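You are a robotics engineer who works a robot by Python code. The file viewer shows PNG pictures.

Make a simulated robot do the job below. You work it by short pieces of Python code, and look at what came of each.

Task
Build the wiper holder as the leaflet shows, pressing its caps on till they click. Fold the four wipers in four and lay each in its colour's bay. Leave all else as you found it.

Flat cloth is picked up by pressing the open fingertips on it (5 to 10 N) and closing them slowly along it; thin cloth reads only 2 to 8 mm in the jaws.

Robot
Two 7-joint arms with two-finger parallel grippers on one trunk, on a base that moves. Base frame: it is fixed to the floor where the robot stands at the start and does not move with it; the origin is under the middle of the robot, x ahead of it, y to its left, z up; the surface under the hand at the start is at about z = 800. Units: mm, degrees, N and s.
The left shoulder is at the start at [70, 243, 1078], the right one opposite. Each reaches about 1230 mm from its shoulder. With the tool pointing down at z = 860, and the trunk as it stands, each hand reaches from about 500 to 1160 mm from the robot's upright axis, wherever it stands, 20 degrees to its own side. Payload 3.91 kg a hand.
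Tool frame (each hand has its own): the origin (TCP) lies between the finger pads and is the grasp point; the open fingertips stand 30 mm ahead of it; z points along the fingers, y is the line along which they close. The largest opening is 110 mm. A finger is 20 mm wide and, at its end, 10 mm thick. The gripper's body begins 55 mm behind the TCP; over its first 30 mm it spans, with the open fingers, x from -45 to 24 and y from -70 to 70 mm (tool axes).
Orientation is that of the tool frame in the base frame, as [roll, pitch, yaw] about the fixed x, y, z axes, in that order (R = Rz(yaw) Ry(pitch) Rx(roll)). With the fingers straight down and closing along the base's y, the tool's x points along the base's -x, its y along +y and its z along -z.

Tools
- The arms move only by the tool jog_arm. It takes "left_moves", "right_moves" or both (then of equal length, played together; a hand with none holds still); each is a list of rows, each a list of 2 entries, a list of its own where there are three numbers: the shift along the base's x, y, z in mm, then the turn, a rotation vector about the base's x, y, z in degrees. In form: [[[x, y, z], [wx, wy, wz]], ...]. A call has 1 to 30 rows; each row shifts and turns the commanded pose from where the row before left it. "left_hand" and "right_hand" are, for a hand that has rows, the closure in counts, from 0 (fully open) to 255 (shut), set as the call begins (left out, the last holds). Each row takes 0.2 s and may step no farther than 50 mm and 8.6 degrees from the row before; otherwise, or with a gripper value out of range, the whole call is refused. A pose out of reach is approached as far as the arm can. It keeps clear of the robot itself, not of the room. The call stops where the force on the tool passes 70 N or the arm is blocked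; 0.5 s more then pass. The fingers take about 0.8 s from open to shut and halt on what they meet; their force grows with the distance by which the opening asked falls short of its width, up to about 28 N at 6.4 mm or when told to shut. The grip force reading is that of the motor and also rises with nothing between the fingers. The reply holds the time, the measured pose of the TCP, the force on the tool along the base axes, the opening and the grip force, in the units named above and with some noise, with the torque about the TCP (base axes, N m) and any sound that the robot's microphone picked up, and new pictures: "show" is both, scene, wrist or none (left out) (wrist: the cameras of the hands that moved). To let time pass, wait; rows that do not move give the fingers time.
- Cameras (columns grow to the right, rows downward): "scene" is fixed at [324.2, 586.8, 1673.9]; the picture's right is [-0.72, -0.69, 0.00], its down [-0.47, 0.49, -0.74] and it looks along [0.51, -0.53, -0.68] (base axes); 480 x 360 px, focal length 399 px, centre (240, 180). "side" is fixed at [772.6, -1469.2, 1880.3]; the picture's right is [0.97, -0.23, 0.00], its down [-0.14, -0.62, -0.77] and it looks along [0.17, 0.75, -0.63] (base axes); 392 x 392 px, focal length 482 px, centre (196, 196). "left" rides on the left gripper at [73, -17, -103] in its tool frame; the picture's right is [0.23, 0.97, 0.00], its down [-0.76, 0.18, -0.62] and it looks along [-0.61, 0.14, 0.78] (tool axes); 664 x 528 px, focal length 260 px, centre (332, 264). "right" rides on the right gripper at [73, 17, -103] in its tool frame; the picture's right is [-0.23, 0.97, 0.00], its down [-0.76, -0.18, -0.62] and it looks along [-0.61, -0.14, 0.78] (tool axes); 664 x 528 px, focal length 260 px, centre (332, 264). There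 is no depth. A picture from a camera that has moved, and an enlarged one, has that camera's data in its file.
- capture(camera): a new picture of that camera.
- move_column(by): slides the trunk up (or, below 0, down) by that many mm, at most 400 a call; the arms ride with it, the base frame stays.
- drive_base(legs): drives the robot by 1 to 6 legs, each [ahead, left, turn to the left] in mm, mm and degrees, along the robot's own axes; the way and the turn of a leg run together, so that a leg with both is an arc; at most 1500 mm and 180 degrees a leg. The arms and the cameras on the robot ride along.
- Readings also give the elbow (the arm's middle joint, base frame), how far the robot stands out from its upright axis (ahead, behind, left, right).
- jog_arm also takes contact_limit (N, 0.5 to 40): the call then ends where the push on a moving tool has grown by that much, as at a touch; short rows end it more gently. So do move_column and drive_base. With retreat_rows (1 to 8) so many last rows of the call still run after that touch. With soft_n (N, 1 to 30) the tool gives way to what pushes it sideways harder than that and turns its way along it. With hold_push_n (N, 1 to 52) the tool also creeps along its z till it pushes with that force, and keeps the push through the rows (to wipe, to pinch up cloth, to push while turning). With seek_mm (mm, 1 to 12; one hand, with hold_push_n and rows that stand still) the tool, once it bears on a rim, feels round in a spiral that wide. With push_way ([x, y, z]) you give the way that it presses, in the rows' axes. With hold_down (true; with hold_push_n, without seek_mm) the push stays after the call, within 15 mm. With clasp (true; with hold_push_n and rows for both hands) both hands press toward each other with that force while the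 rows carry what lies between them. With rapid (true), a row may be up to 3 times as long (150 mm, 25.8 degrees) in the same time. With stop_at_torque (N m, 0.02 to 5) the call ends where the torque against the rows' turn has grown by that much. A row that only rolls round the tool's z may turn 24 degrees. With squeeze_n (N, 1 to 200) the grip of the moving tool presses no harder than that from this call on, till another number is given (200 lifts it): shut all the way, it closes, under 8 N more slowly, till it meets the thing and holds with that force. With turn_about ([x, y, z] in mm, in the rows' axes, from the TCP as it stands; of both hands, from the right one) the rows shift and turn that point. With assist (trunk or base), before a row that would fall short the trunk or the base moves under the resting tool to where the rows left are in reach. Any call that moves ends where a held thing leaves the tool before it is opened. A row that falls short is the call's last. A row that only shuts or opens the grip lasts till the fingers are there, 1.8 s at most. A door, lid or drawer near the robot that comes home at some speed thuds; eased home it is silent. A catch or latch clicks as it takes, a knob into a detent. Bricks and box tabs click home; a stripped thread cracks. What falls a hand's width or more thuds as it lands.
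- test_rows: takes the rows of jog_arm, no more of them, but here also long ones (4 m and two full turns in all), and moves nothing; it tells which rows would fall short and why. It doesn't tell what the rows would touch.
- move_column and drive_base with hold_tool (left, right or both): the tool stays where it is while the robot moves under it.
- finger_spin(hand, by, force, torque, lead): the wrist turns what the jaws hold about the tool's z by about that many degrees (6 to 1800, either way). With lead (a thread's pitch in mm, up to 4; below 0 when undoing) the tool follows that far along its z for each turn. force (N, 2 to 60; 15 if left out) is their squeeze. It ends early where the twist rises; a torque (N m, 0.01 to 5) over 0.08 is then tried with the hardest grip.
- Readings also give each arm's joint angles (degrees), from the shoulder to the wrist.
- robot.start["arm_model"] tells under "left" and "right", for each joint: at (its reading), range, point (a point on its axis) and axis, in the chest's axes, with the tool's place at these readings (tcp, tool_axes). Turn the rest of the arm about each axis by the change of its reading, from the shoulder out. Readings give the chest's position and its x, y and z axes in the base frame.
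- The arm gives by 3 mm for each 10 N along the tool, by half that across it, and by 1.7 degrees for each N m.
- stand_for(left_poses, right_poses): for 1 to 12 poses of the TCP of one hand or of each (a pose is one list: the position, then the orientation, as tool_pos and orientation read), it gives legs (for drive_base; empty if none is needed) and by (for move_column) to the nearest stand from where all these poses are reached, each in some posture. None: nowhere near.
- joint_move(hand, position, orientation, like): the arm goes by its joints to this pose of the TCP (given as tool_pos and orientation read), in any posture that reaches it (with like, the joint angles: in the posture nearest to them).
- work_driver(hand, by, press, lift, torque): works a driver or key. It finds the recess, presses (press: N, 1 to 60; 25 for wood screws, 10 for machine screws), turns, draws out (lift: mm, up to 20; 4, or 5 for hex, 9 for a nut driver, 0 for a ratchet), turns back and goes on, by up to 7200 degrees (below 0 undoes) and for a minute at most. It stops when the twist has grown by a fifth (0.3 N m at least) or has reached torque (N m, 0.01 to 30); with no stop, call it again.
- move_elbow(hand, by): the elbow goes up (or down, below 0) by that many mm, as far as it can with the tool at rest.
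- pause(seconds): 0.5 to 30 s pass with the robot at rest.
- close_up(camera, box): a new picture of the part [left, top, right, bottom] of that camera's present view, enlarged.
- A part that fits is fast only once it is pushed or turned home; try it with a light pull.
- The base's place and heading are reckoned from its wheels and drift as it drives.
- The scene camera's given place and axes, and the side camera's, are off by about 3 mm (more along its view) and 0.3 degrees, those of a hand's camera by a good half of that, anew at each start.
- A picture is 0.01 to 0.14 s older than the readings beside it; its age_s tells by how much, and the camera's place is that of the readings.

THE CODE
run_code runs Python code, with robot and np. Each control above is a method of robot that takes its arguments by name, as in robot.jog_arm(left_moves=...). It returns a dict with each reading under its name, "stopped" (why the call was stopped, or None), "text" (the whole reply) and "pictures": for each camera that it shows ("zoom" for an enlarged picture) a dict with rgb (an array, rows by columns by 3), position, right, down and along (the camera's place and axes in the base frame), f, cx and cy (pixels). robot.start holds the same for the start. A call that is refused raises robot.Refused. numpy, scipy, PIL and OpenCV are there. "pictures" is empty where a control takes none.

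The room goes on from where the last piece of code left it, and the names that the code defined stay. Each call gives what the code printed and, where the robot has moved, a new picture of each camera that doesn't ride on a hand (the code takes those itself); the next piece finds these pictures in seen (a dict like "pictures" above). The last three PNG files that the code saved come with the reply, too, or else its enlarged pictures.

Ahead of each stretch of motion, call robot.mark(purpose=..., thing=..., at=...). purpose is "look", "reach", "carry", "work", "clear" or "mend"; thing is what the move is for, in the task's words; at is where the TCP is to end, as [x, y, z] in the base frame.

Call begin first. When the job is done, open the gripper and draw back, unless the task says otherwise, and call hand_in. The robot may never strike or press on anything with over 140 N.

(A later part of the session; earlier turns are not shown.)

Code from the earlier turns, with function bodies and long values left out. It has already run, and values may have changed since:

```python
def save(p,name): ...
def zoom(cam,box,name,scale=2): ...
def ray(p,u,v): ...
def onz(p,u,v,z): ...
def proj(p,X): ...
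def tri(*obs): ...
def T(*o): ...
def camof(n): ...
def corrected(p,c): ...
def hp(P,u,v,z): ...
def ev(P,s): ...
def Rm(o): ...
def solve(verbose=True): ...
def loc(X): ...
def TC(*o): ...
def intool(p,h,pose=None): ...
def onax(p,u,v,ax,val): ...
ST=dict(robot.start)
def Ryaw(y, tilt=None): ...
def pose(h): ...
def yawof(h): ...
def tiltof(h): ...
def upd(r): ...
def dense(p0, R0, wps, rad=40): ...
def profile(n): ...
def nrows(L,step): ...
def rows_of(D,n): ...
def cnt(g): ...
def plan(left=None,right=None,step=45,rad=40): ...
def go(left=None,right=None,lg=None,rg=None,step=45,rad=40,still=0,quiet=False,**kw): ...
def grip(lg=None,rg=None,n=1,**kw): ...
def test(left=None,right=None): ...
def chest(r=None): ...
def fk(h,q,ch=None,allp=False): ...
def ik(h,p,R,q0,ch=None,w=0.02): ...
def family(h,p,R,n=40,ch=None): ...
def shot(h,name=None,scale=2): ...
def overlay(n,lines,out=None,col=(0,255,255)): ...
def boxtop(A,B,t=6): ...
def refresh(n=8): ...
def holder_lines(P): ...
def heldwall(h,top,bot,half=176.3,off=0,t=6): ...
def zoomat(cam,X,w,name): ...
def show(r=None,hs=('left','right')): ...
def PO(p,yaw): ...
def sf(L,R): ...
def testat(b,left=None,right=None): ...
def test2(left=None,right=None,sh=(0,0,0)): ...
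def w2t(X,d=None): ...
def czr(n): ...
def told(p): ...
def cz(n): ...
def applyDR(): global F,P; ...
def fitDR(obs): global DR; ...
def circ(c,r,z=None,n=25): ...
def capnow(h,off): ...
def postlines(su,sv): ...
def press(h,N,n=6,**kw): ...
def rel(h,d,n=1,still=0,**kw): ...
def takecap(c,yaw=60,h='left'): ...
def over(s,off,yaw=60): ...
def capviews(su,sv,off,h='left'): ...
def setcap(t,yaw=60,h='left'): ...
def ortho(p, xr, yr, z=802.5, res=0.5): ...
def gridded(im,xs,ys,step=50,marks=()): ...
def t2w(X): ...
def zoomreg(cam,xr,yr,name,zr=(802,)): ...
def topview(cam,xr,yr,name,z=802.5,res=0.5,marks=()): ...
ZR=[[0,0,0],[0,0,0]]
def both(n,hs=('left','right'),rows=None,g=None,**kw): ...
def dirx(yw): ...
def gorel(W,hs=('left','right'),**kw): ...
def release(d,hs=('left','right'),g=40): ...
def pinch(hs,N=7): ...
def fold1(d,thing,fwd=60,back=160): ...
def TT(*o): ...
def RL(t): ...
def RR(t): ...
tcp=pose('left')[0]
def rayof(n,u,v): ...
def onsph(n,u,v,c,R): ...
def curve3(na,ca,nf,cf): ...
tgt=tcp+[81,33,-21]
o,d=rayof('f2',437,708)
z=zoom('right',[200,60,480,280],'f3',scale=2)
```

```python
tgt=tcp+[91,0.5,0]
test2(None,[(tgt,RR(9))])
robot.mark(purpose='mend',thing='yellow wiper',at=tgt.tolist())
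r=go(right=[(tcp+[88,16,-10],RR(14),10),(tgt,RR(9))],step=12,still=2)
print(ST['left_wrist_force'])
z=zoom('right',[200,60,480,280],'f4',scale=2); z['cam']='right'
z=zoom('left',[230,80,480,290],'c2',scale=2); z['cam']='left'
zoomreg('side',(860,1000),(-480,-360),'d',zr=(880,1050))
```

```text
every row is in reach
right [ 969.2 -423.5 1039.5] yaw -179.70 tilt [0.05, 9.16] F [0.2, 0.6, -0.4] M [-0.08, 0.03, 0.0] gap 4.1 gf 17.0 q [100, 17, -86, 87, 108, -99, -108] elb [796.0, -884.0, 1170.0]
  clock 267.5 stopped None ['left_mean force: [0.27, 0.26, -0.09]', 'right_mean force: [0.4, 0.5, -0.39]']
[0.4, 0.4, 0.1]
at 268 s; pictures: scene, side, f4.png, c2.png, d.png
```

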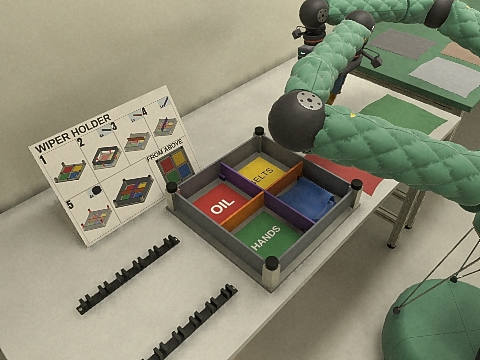

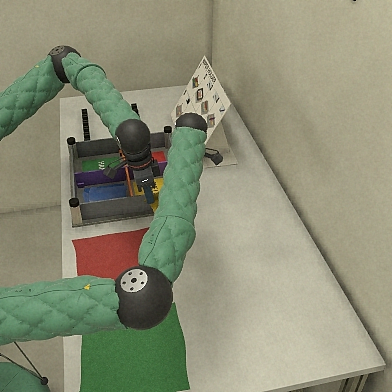

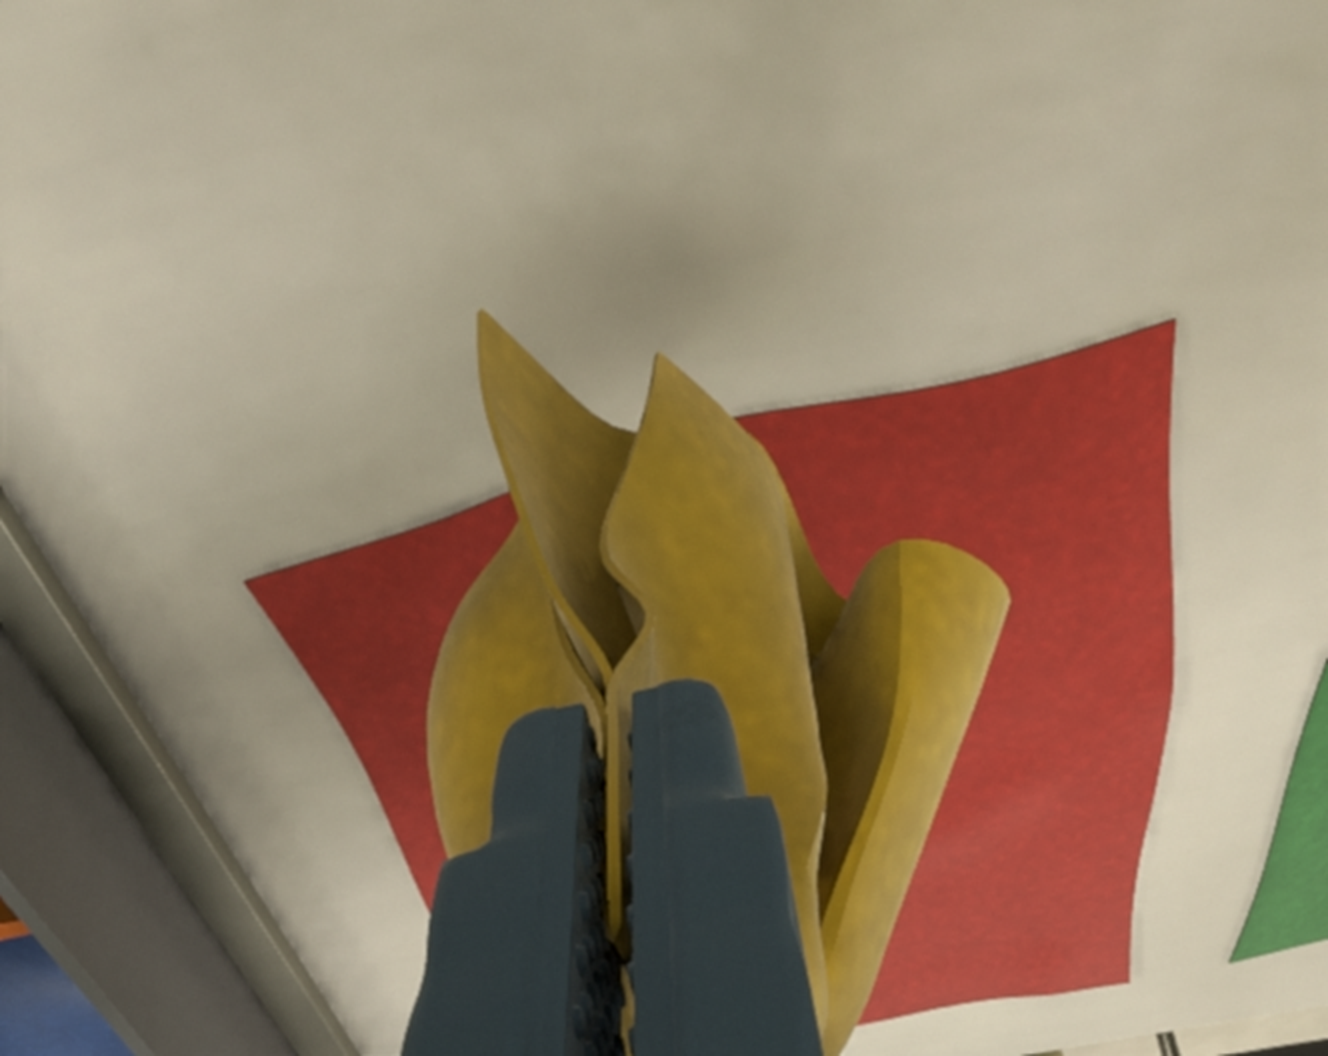

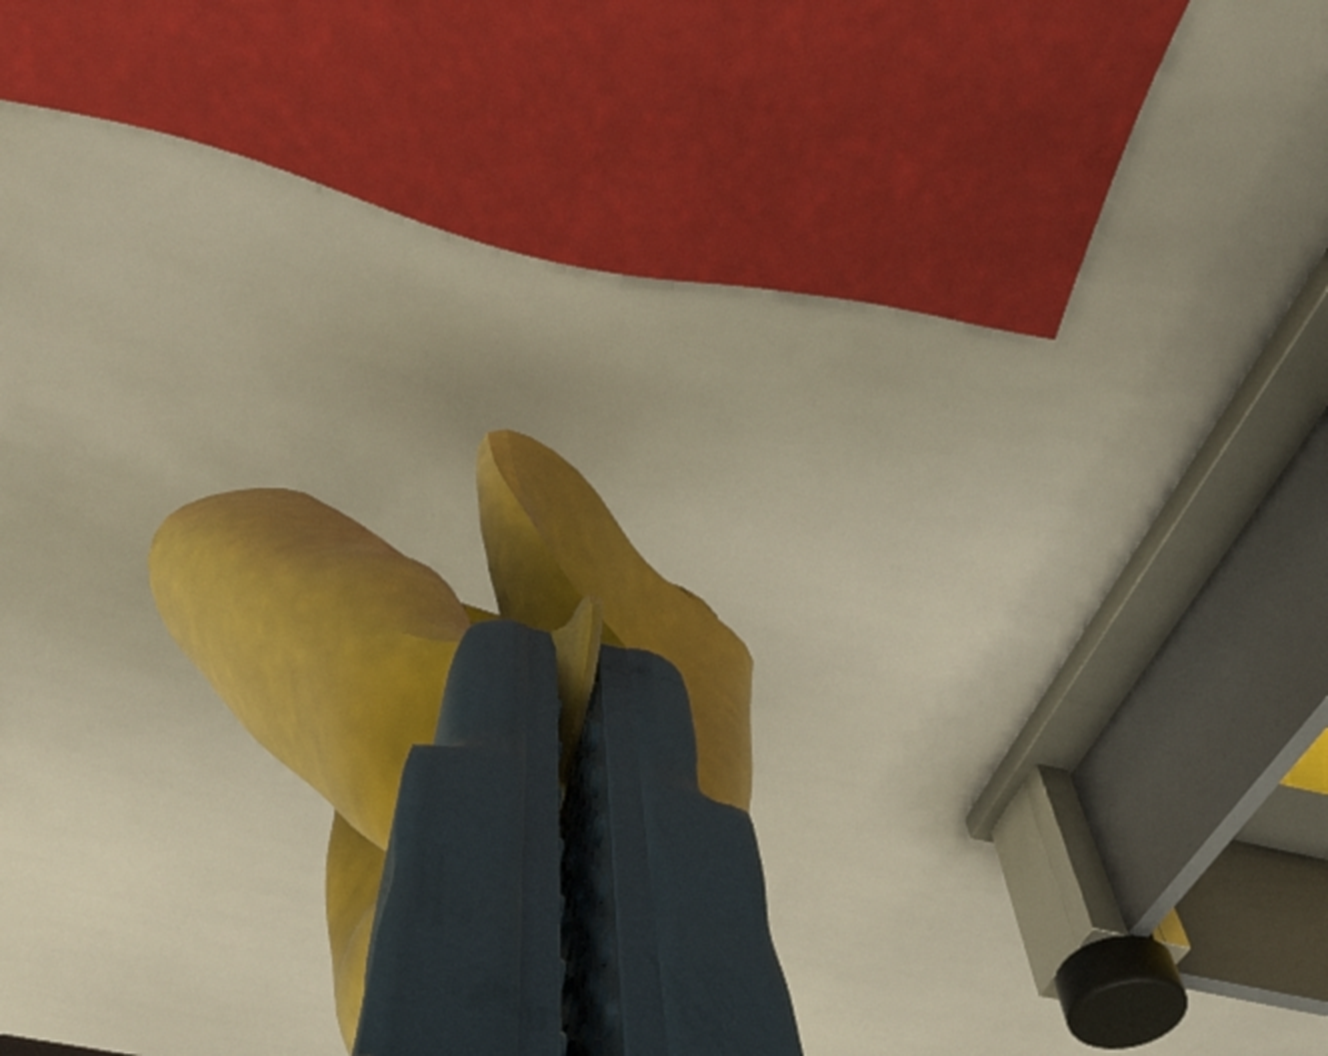

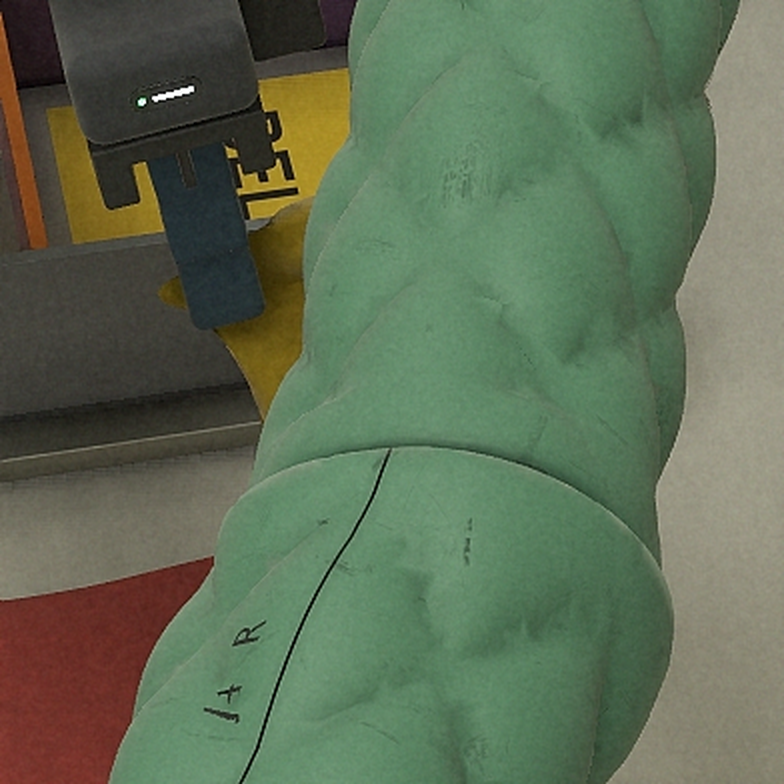

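```python
robot.mark(purpose='mend',thing='yellow wiper',at=pose('left')[0].tolist())
r=grip(lg=50,n=3)
z=zoom('right',[200,60,480,280],'f5',scale=2); z['cam']='right'
z=zoom('left',[200,80,480,300],'c3',scale=2); z['cam']='left'
zoomreg('side',(840,980),(-480,-360),'d',zr=(880,1050))
```

```text
left [ 878.2 -424.7 1040.4] yaw 0.60 tilt [-0.12, -8.07] F [0.3, 0.6, -0.1] M [-0.05, 0.03, 0.0] gap 50.0 gf 0.0 q [112, 41, -97, 117, -80, 87, -104] elb [676.0, 47.0, 1234.0]
  clock 269.9 stopped None ['left_mean force: [0.26, 0.39, -0.07]', 'right_mean force: [0.35, 0.45, -0.44]']
at 270 s; pictures: scene, side, f5.png, c3.png, d.png
```

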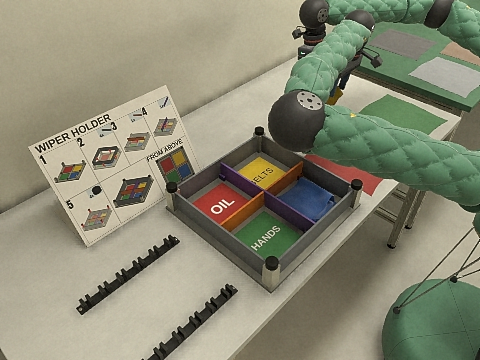

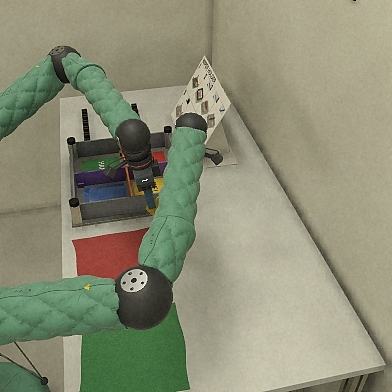

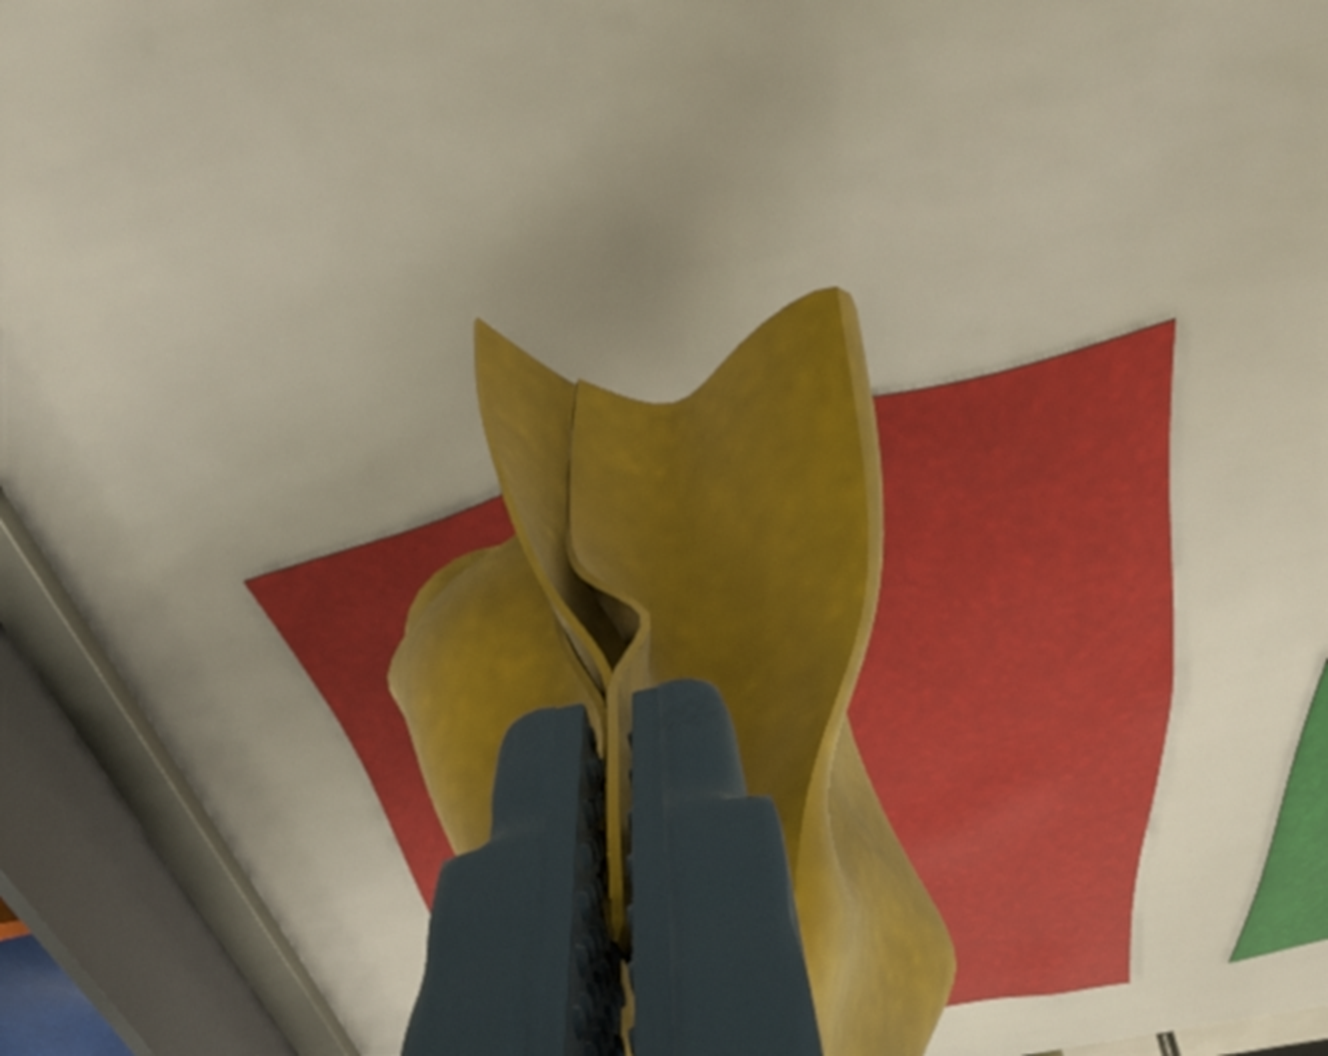

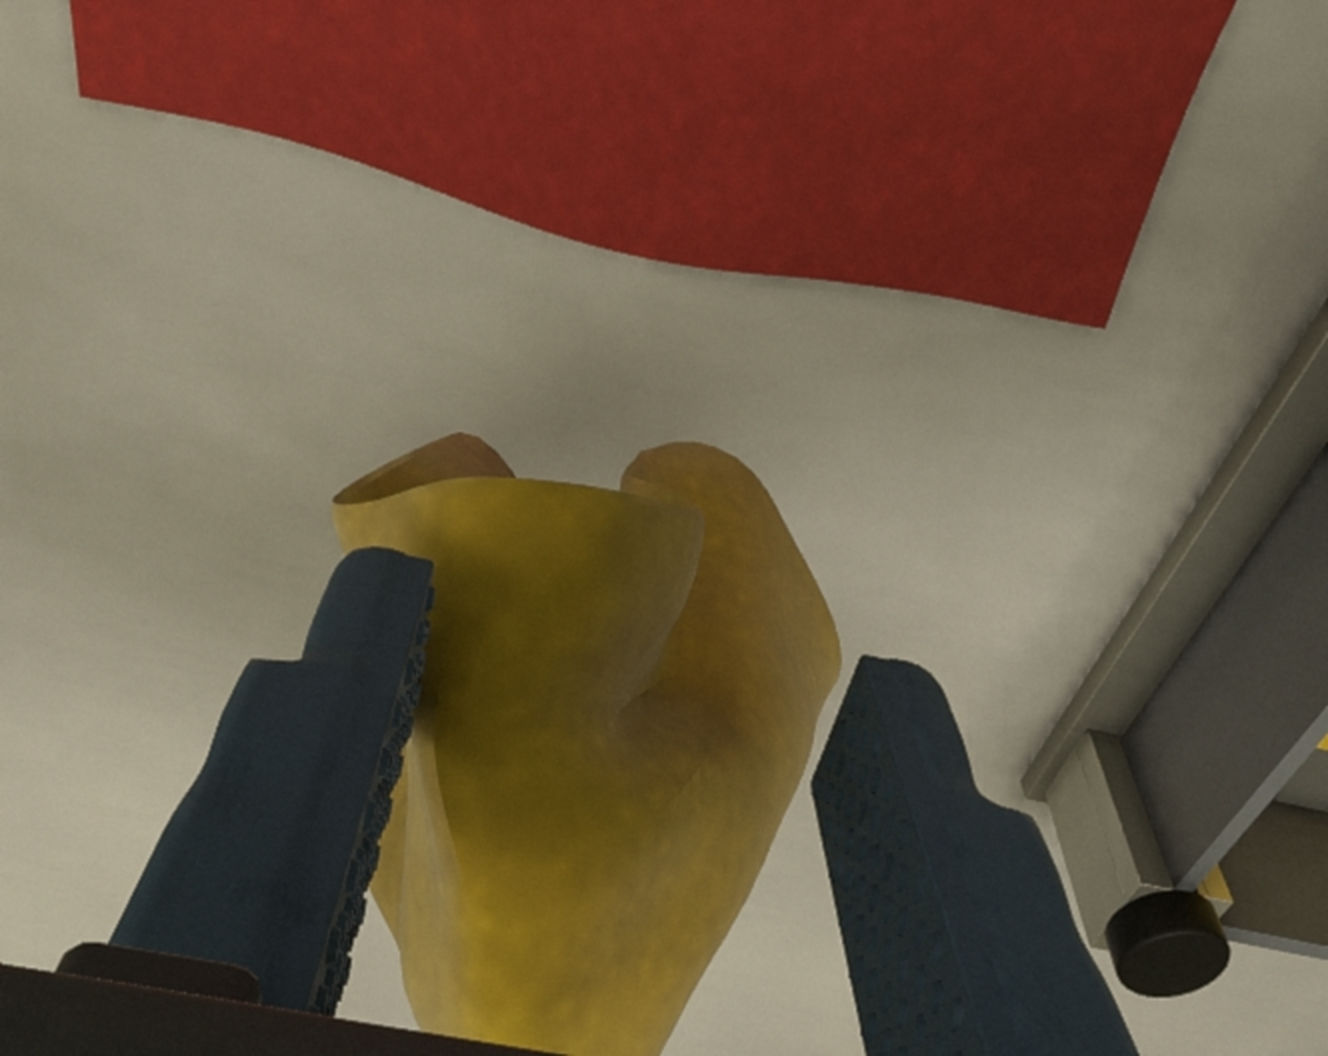

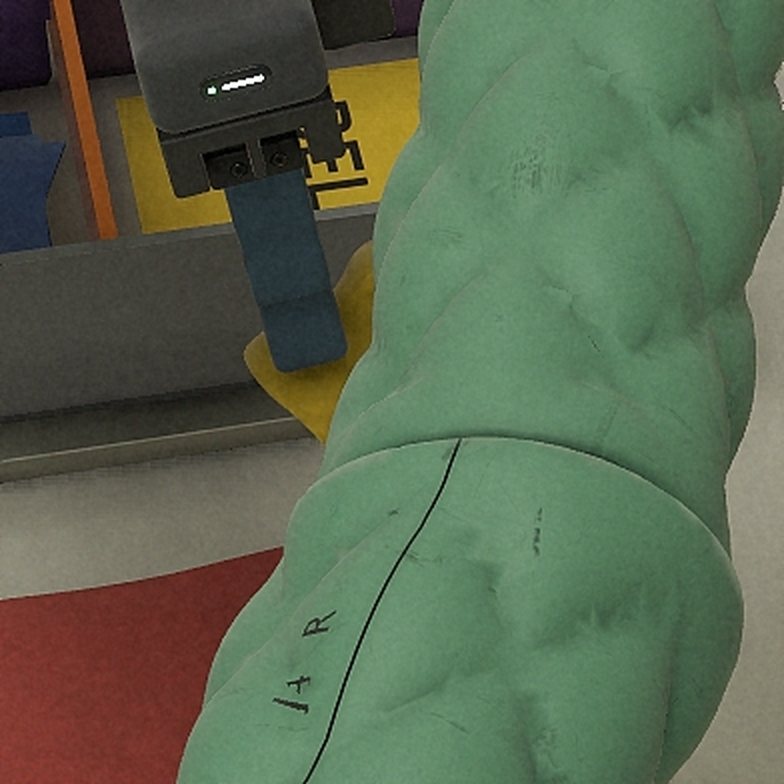

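```python
print('tube-',TT(('f5',838,289),('c3',462,434)))
print('kink-',TT(('f5',955,965),('c3',333,500)))
print('kink- side',TT(('d',245,352),('c3',333,500)),TT(('d',245,352),('c3',702,515)),TT(('d',245,352),('c3',520,480)))
print('kink+',TT(('f5',390,680),('c3',840,660)))
print('tube+',TT(('f5',470,552),('c3',680,443)))
def epi(na,uv,nb,ts):
    o,d=rayof(na,*uv)
    for t in ts:
        X=o+d*t; print((X-tcp).round(),proj(cz(nb),[X])[0].round())
print('epi tube-'); epi('f5',(838,289),'c3',range(200,330,20))
print('epi tube+'); epi('c3',(680,443),'f5',range(170,330,20))
print('epi kink-'); epi('c3',(333,500),'f5',range(130,220,15))
zoomreg('scene',(840,980),(-480,-360),'e',zr=(880,1050))
```

```text
tube- (array([  70.,  -43., -200.]), [8.4, 8.4])
kink- (array([  7., -43., -57.]), [0.8, 0.8])
kink- side (array([-16., -36., -20.]), [1.1, 1.1]) (array([-10.,   4., -51.]), [2.3, 2.3]) (array([-14., -18., -35.]), [1.0, 1.0])
kink+ (array([  52.,   51., -115.]), [0.7, 0.7])
tube+ (array([  45.,   28., -171.]), [12.0, 12.0])
epi tube-
[109. -39. -96.] [353. 830.]
[ 102.  -41. -115.] [361. 748.]
[  95.  -43. -133.] [369. 670.]
[  88.  -45. -152.] [377. 596.]
[  81.  -48. -171.] [384. 526.]
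[  74.  -50. -189.] [391. 460.]
[  67.  -52. -208.] [397. 397.]
epi tube+
[-12.   1. -59.] [ 724. 1063.]
[ -3.   3. -77.] [697. 969.]
[  5.   6. -95.] [672. 879.]
[  14.    8. -113.] [648. 793.]
[  23.   10. -130.] [625. 711.]
[  32.   13. -148.] [602. 633.]
[  40.   15. -166.] [581. 558.]
[  49.   17. -184.] [561. 486.]
epi kink-
[-19. -36. -17.] [ 963. 1242.]
[-11. -38. -30.] [ 957. 1154.]
[ -3. -40. -42.] [ 952. 1068.]
[  5. -42. -55.] [947. 984.]
[ 13. -44. -67.] [941. 902.]
[ 21. -46. -80.] [936. 822.]
at 270 s; pictures: e.png
```

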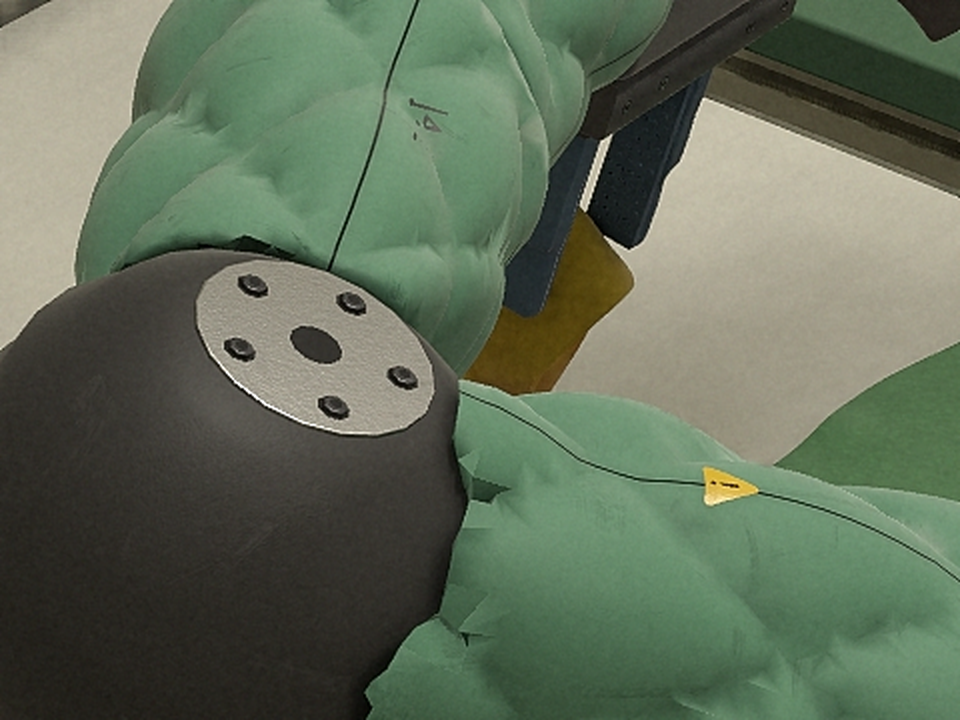

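```python
for uv in((333,500),(480,478),(600,490),(702,515)):
    print(uv,TT(('e',633,285),('c3',*uv)),TT(('e',583,210),('c3',*uv)),TT(('e',590,330),('c3',*uv)))
print(TT(('e',633,285),('d',245,352)))
for uv in((410,715),(430,730),(620,715),(840,660)):
    print(uv,TT(('e',583,210),('c3',*uv)))
print('epi e corner'); 
o,d=rayof('e',633,285); t0=(tcp-o)@d
for t in t0+np.arange(-20,100,15):
    X=o+d*t; print((X-tcp).round(),proj(cz('c3'),[X])[0].round(),proj(cz('d'),[X])[0].round(),proj(cz('f5'),[X])[0].round())
print('check fingertips', [proj(cz(n),[tcp+pose('left')[1].apply([10,s*25,30])])[0].round() for n in('c3','e','d') for s in(-1,1)])
```

```text
(333, 500) (array([  0., -41., -51.]), [1.8, 1.8]) (array([  9., -38., -36.]), [13.3, 13.3]) (array([ 16., -45., -77.]), [2.3, 2.3])
(480, 478) (array([-11., -23., -40.]), [0.3, 0.3]) (array([ -3., -20., -25.]), [15.1, 15.1]) (array([  2., -24., -63.]), [0.2, 0.2])
(600, 490) (array([-18., -10., -31.]), [0.3, 0.3]) (array([-10.,  -8., -17.]), [14.9, 14.9]) (array([ -6.,  -8., -53.]), [0.1, 0.1])
(702, 515) (array([-23.,   1., -24.]), [0.5, 0.5]) (array([-14.,   2., -11.]), [14.0, 14.0]) (array([-12.,   4., -44.]), [0.8, 0.8])
(array([-14., -16., -36.]), [0.5, 0.5])
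(410, 715) (array([ 14., -26., -24.]), [1.2, 1.2])
(430, 730) (array([ 13., -23., -22.]), [0.5, 0.5])
(620, 715) (array([ -1.,  -3., -11.]), [3.4, 3.4])
(840, 660) (array([-15.,  15.,  -1.]), [7.8, 7.8])
epi e corner
[-32.  18. -14.] [905. 524.] [156. 225.] [ 674. 1338.]
[-26.   6. -21.] [766. 511.] [185. 268.] [ 726. 1277.]
[-20.  -5. -28.] [643. 499.] [214. 311.] [ 779. 1215.]
[-14. -17. -36.] [533. 489.] [242. 354.] [ 833. 1153.]
[ -8. -28. -43.] [435. 480.] [271. 398.] [ 887. 1090.]
[ -2. -40. -51.] [347. 471.] [300. 441.] [ 941. 1027.]
[  4. -51. -58.] [267. 464.] [330. 485.] [996. 964.]
[ 10. -63. -66.] [194. 457.] [359. 529.] [1051.  899.]
check fingertips [array([443., 560.]), array([856., 650.]), array([628., 253.]), array([544., 311.]), array([276., 356.]), array([250., 245.])]
at 270 s; pictures: none, as the robot has not moved
```

```python
tgt=tcp+[-4,-11,-18]
test2([(tgt,RL(30))],None)
robot.mark(purpose='mend',thing='yellow wiper',at=tgt.tolist())
r=go(left=[(tcp+[-7,-6,-3],RL(20),8),(tgt,RL(30))],lg=88,step=20,still=1)
z=zoom('left',[160,80,520,366],'c4',scale=2); z['cam']='left'
zoomreg('scene',(840,980),(-480,-360),'e',zr=(880,1050))
zoomreg('side',(840,980),(-480,-360),'d',zr=(880,1050))
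```

```text
every row is in reach
left [ 874.2 -435.8 1021.7] yaw 0.10 tilt [0.35, -28.39] F [0.7, 0.0, -0.9] M [0.06, 0.02, 0.01] gap 88.1 gf 0.1 q [113, 41, -101, 127, -104, 82, -93] elb [672.0, 51.0, 1237.0]
  clock 271.8 stopped None []
at 272 s; pictures: scene, side, c4.png, e.png, d.png
```

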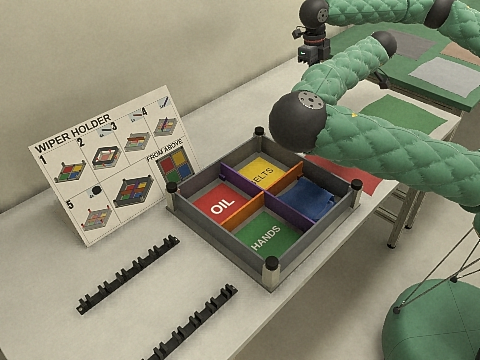

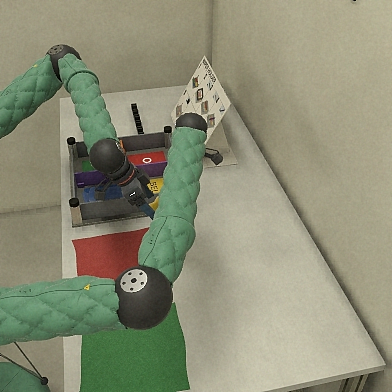

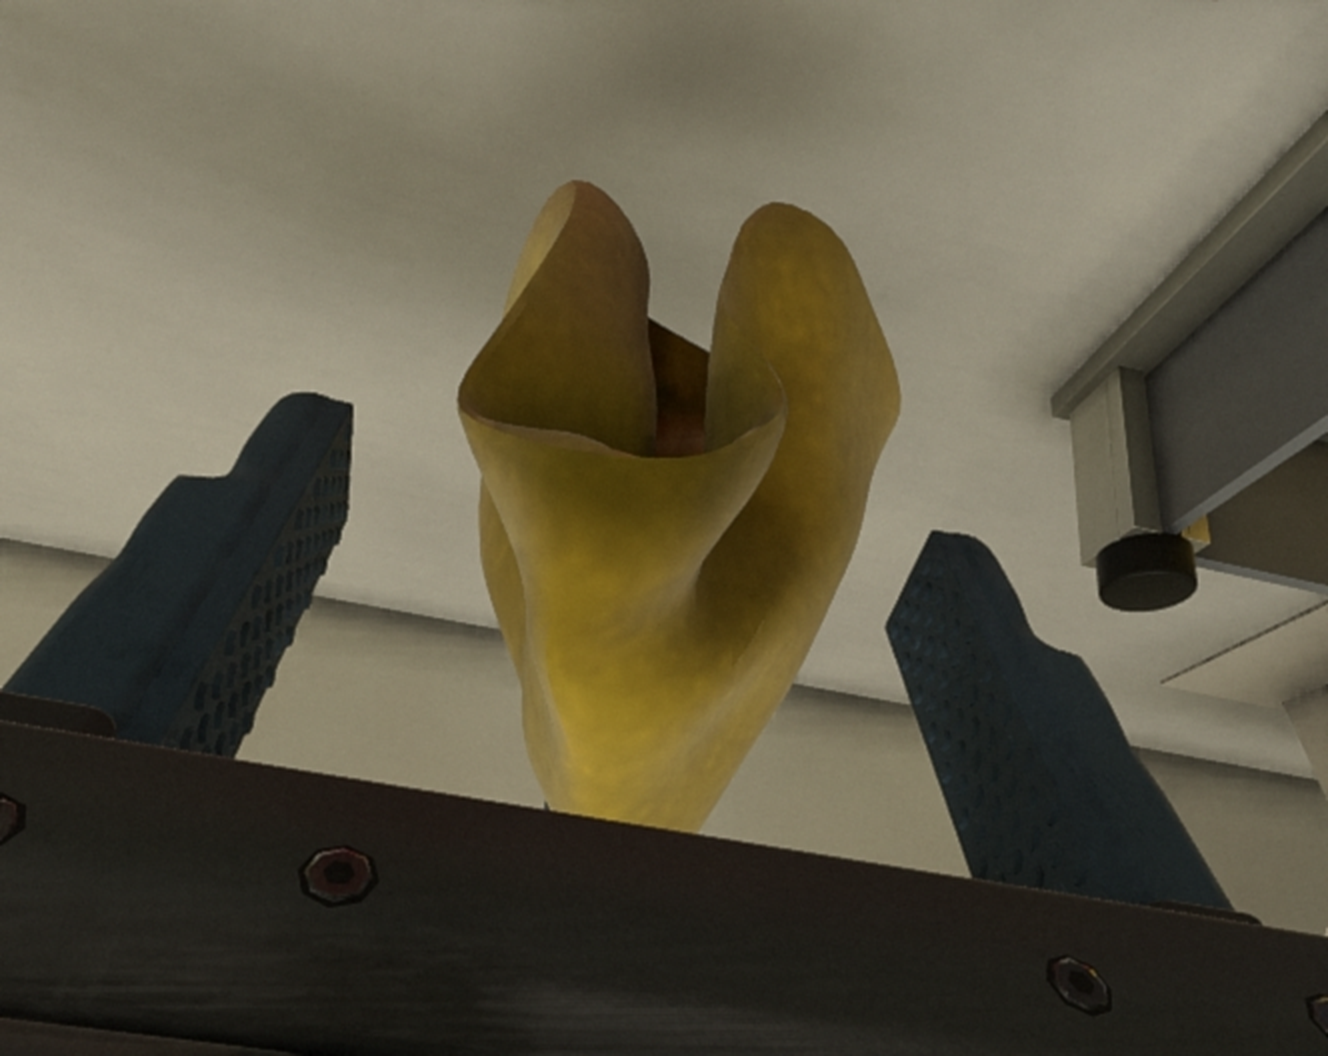

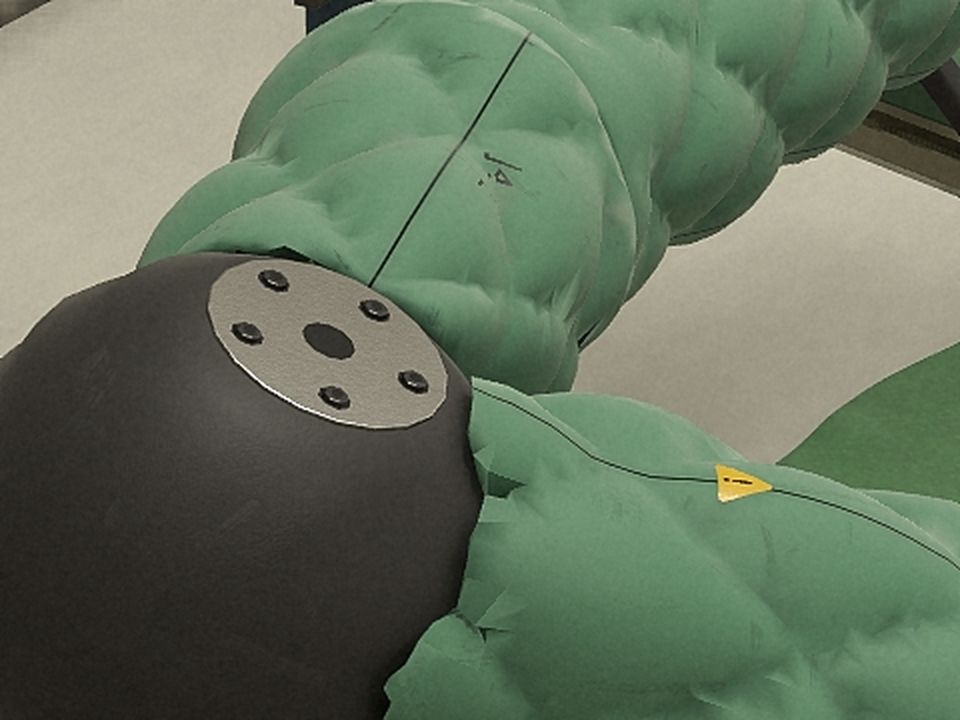

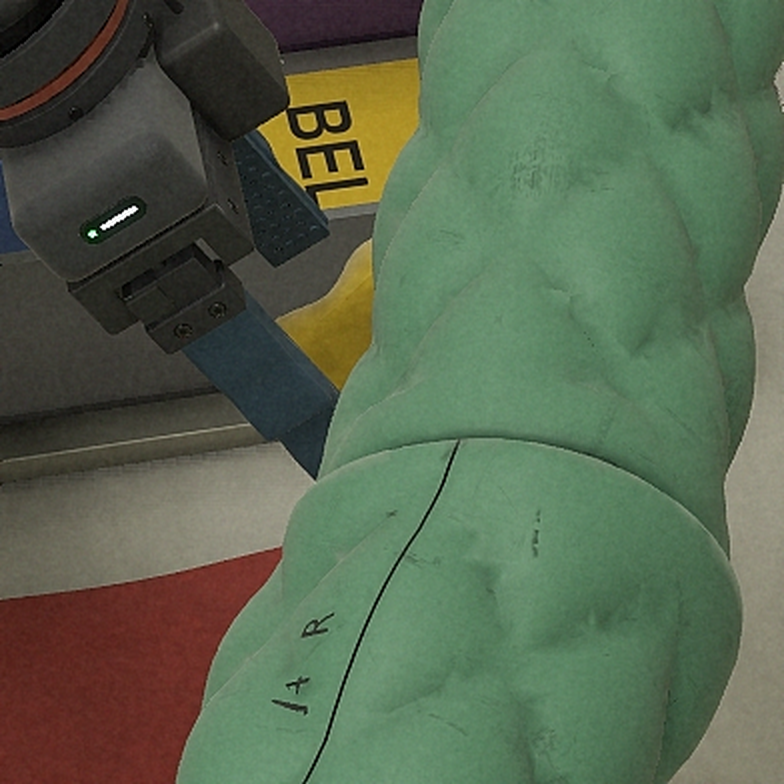

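```python
robot.mark(purpose='mend',thing='yellow wiper',at=(pose('left')[0]+[1,0,-4.5]).tolist())
r=upd(robot.jog_arm(left_moves=[[[1,0,-4.5],[0,0,0]],ZR,ZR],left_hand=255)); show(r,['left'])
z=zoom('left',[200,80,480,300],'c5',scale=2); z['cam']='left'
z=zoom('right',[200,60,480,280],'f6',scale=2); z['cam']='right'
zoomreg('side',(840,980),(-480,-360),'d',zr=(880,1050))
```

```text
left [ 875.2 -435.9 1017.8] yaw -0.00 tilt [0.3, -28.56] F [0.7, 0.0, -0.6] M [0.04, 0.05, 0.01] gap 60.1 gf 0.1 q [113, 41, -101, 127, -104, 81, -93] elb [673.0, 50.0, 1235.0]
  clock 273.0 stopped None ['left_mean force: [0.78, 0.05, -0.63]', 'right_mean force: [0.21, 0.42, -0.26]']
at 275 s; pictures: scene, side, c5.png, f6.png, d.png
```

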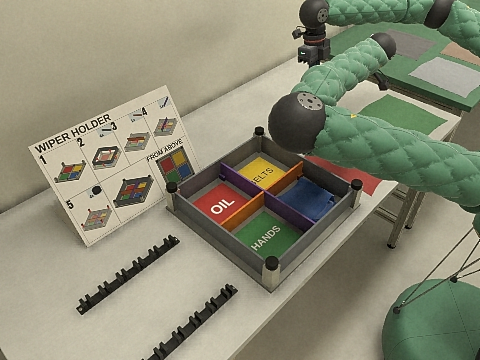

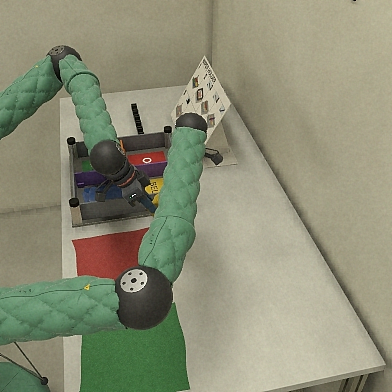

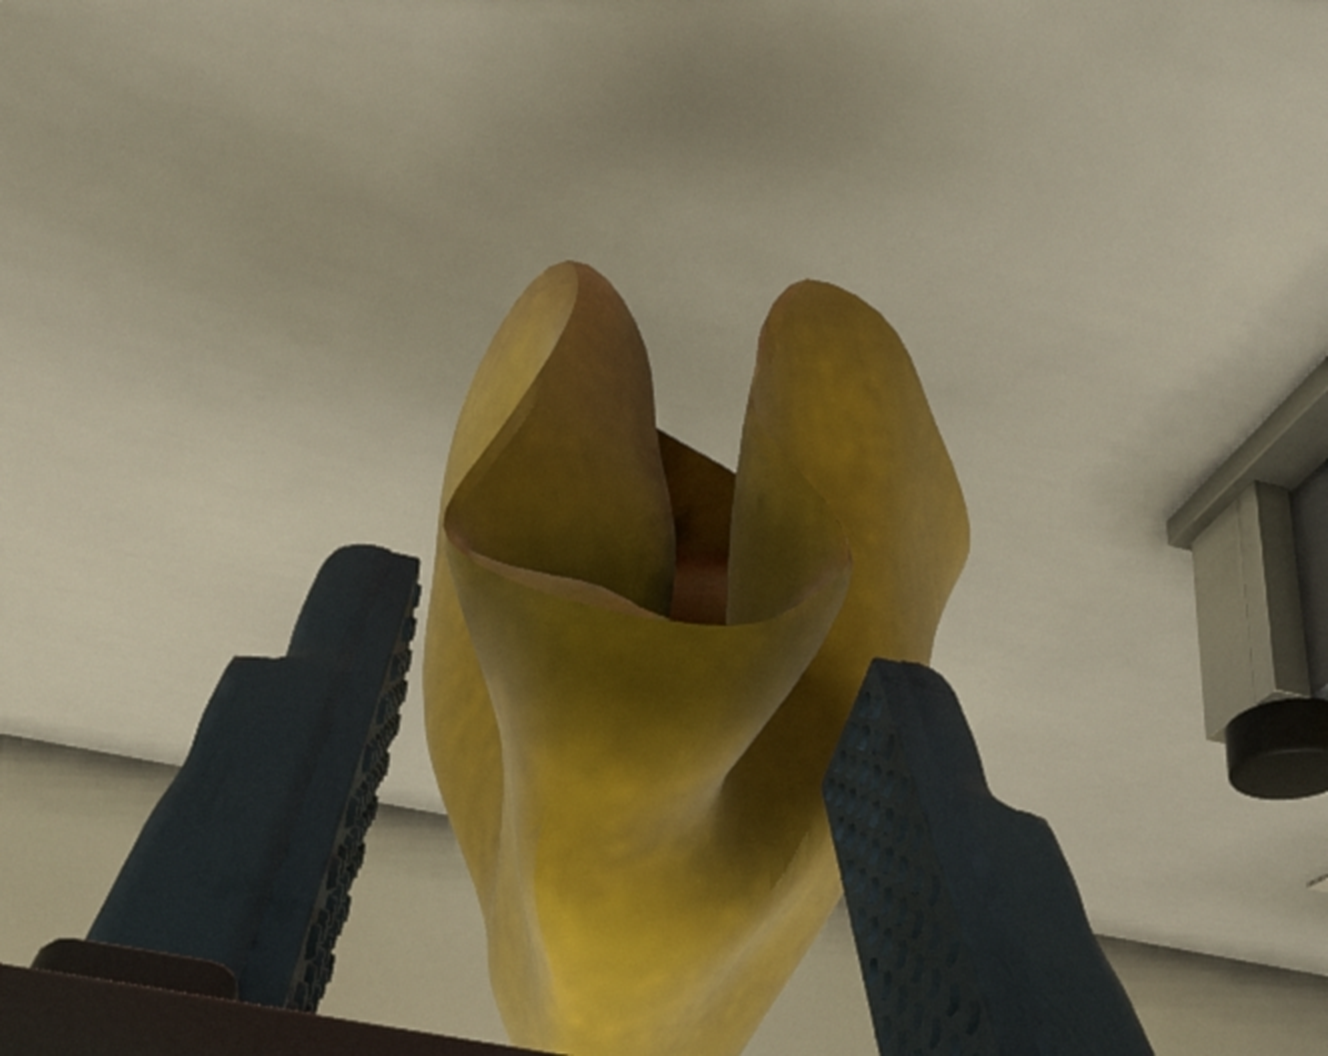

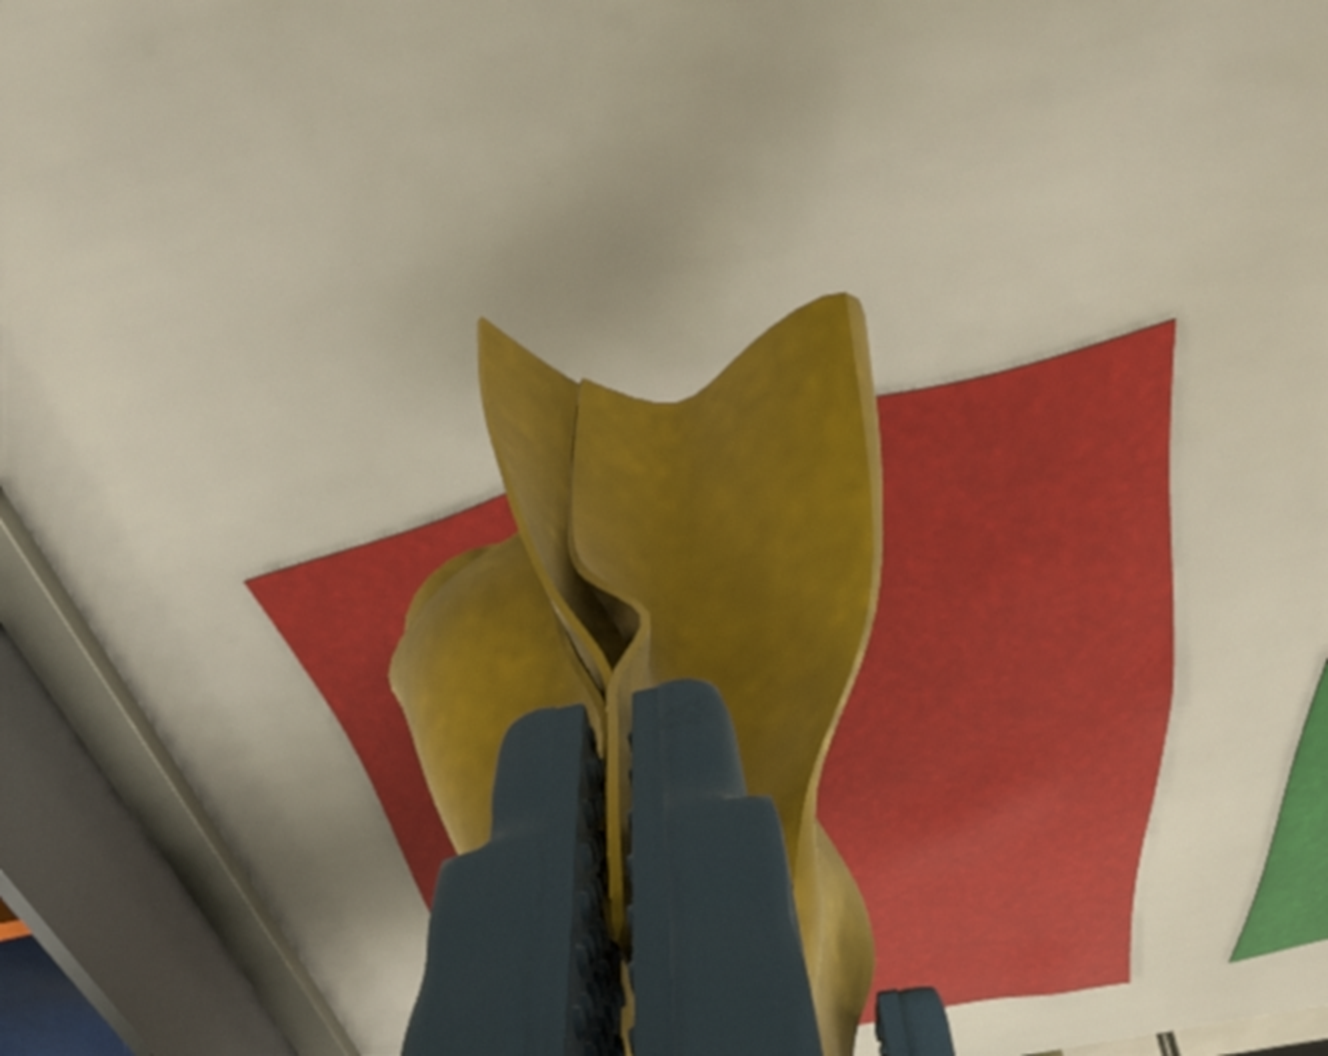

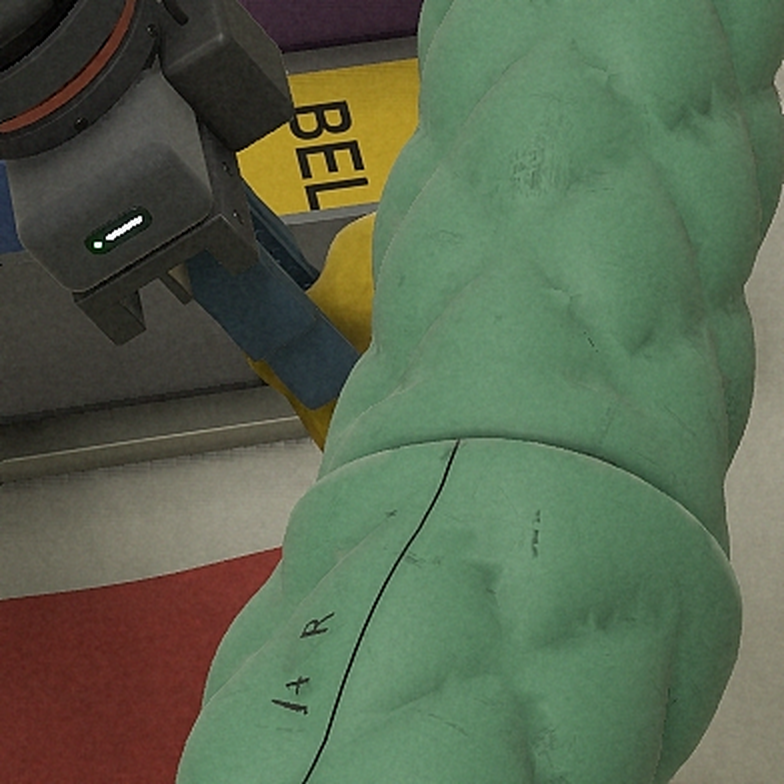

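```python
r=upd(robot.pause(seconds=0.5)); show(r,['left','right'])
z=zoom('left',[200,80,480,300],'c5',scale=2); z['cam']='left'
z=zoom('right',[200,60,480,280],'f6',scale=2); z['cam']='right'
```

```text
left [ 875.  -436.6 1017.6] yaw 0.10 tilt [0.15, -28.47] F [0.9, 0.0, -0.5] M [0.06, 0.06, 0.02] gap 11.8 gf 16.7 q [113, 41, -101, 127, -104, 81, -93] elb [673.0, 50.0, 1234.0]
right [ 969.2 -423.5 1039.5] yaw -179.70 tilt [0.15, 9.16] F [0.1, 0.3, -0.5] M [-0.05, 0.02, 0.0] gap 4.1 gf 17.4 q [100, 17, -86, 87, 108, -99, -108] elb [796.0, -884.0, 1170.0]
  clock 275.6 stopped None ['left_mean force: [1.02, 0.07, -0.53]', 'right_mean force: [0.01, 0.29, -0.34]']
at 276 s; pictures: scene, side, c5.png, f6.png
```

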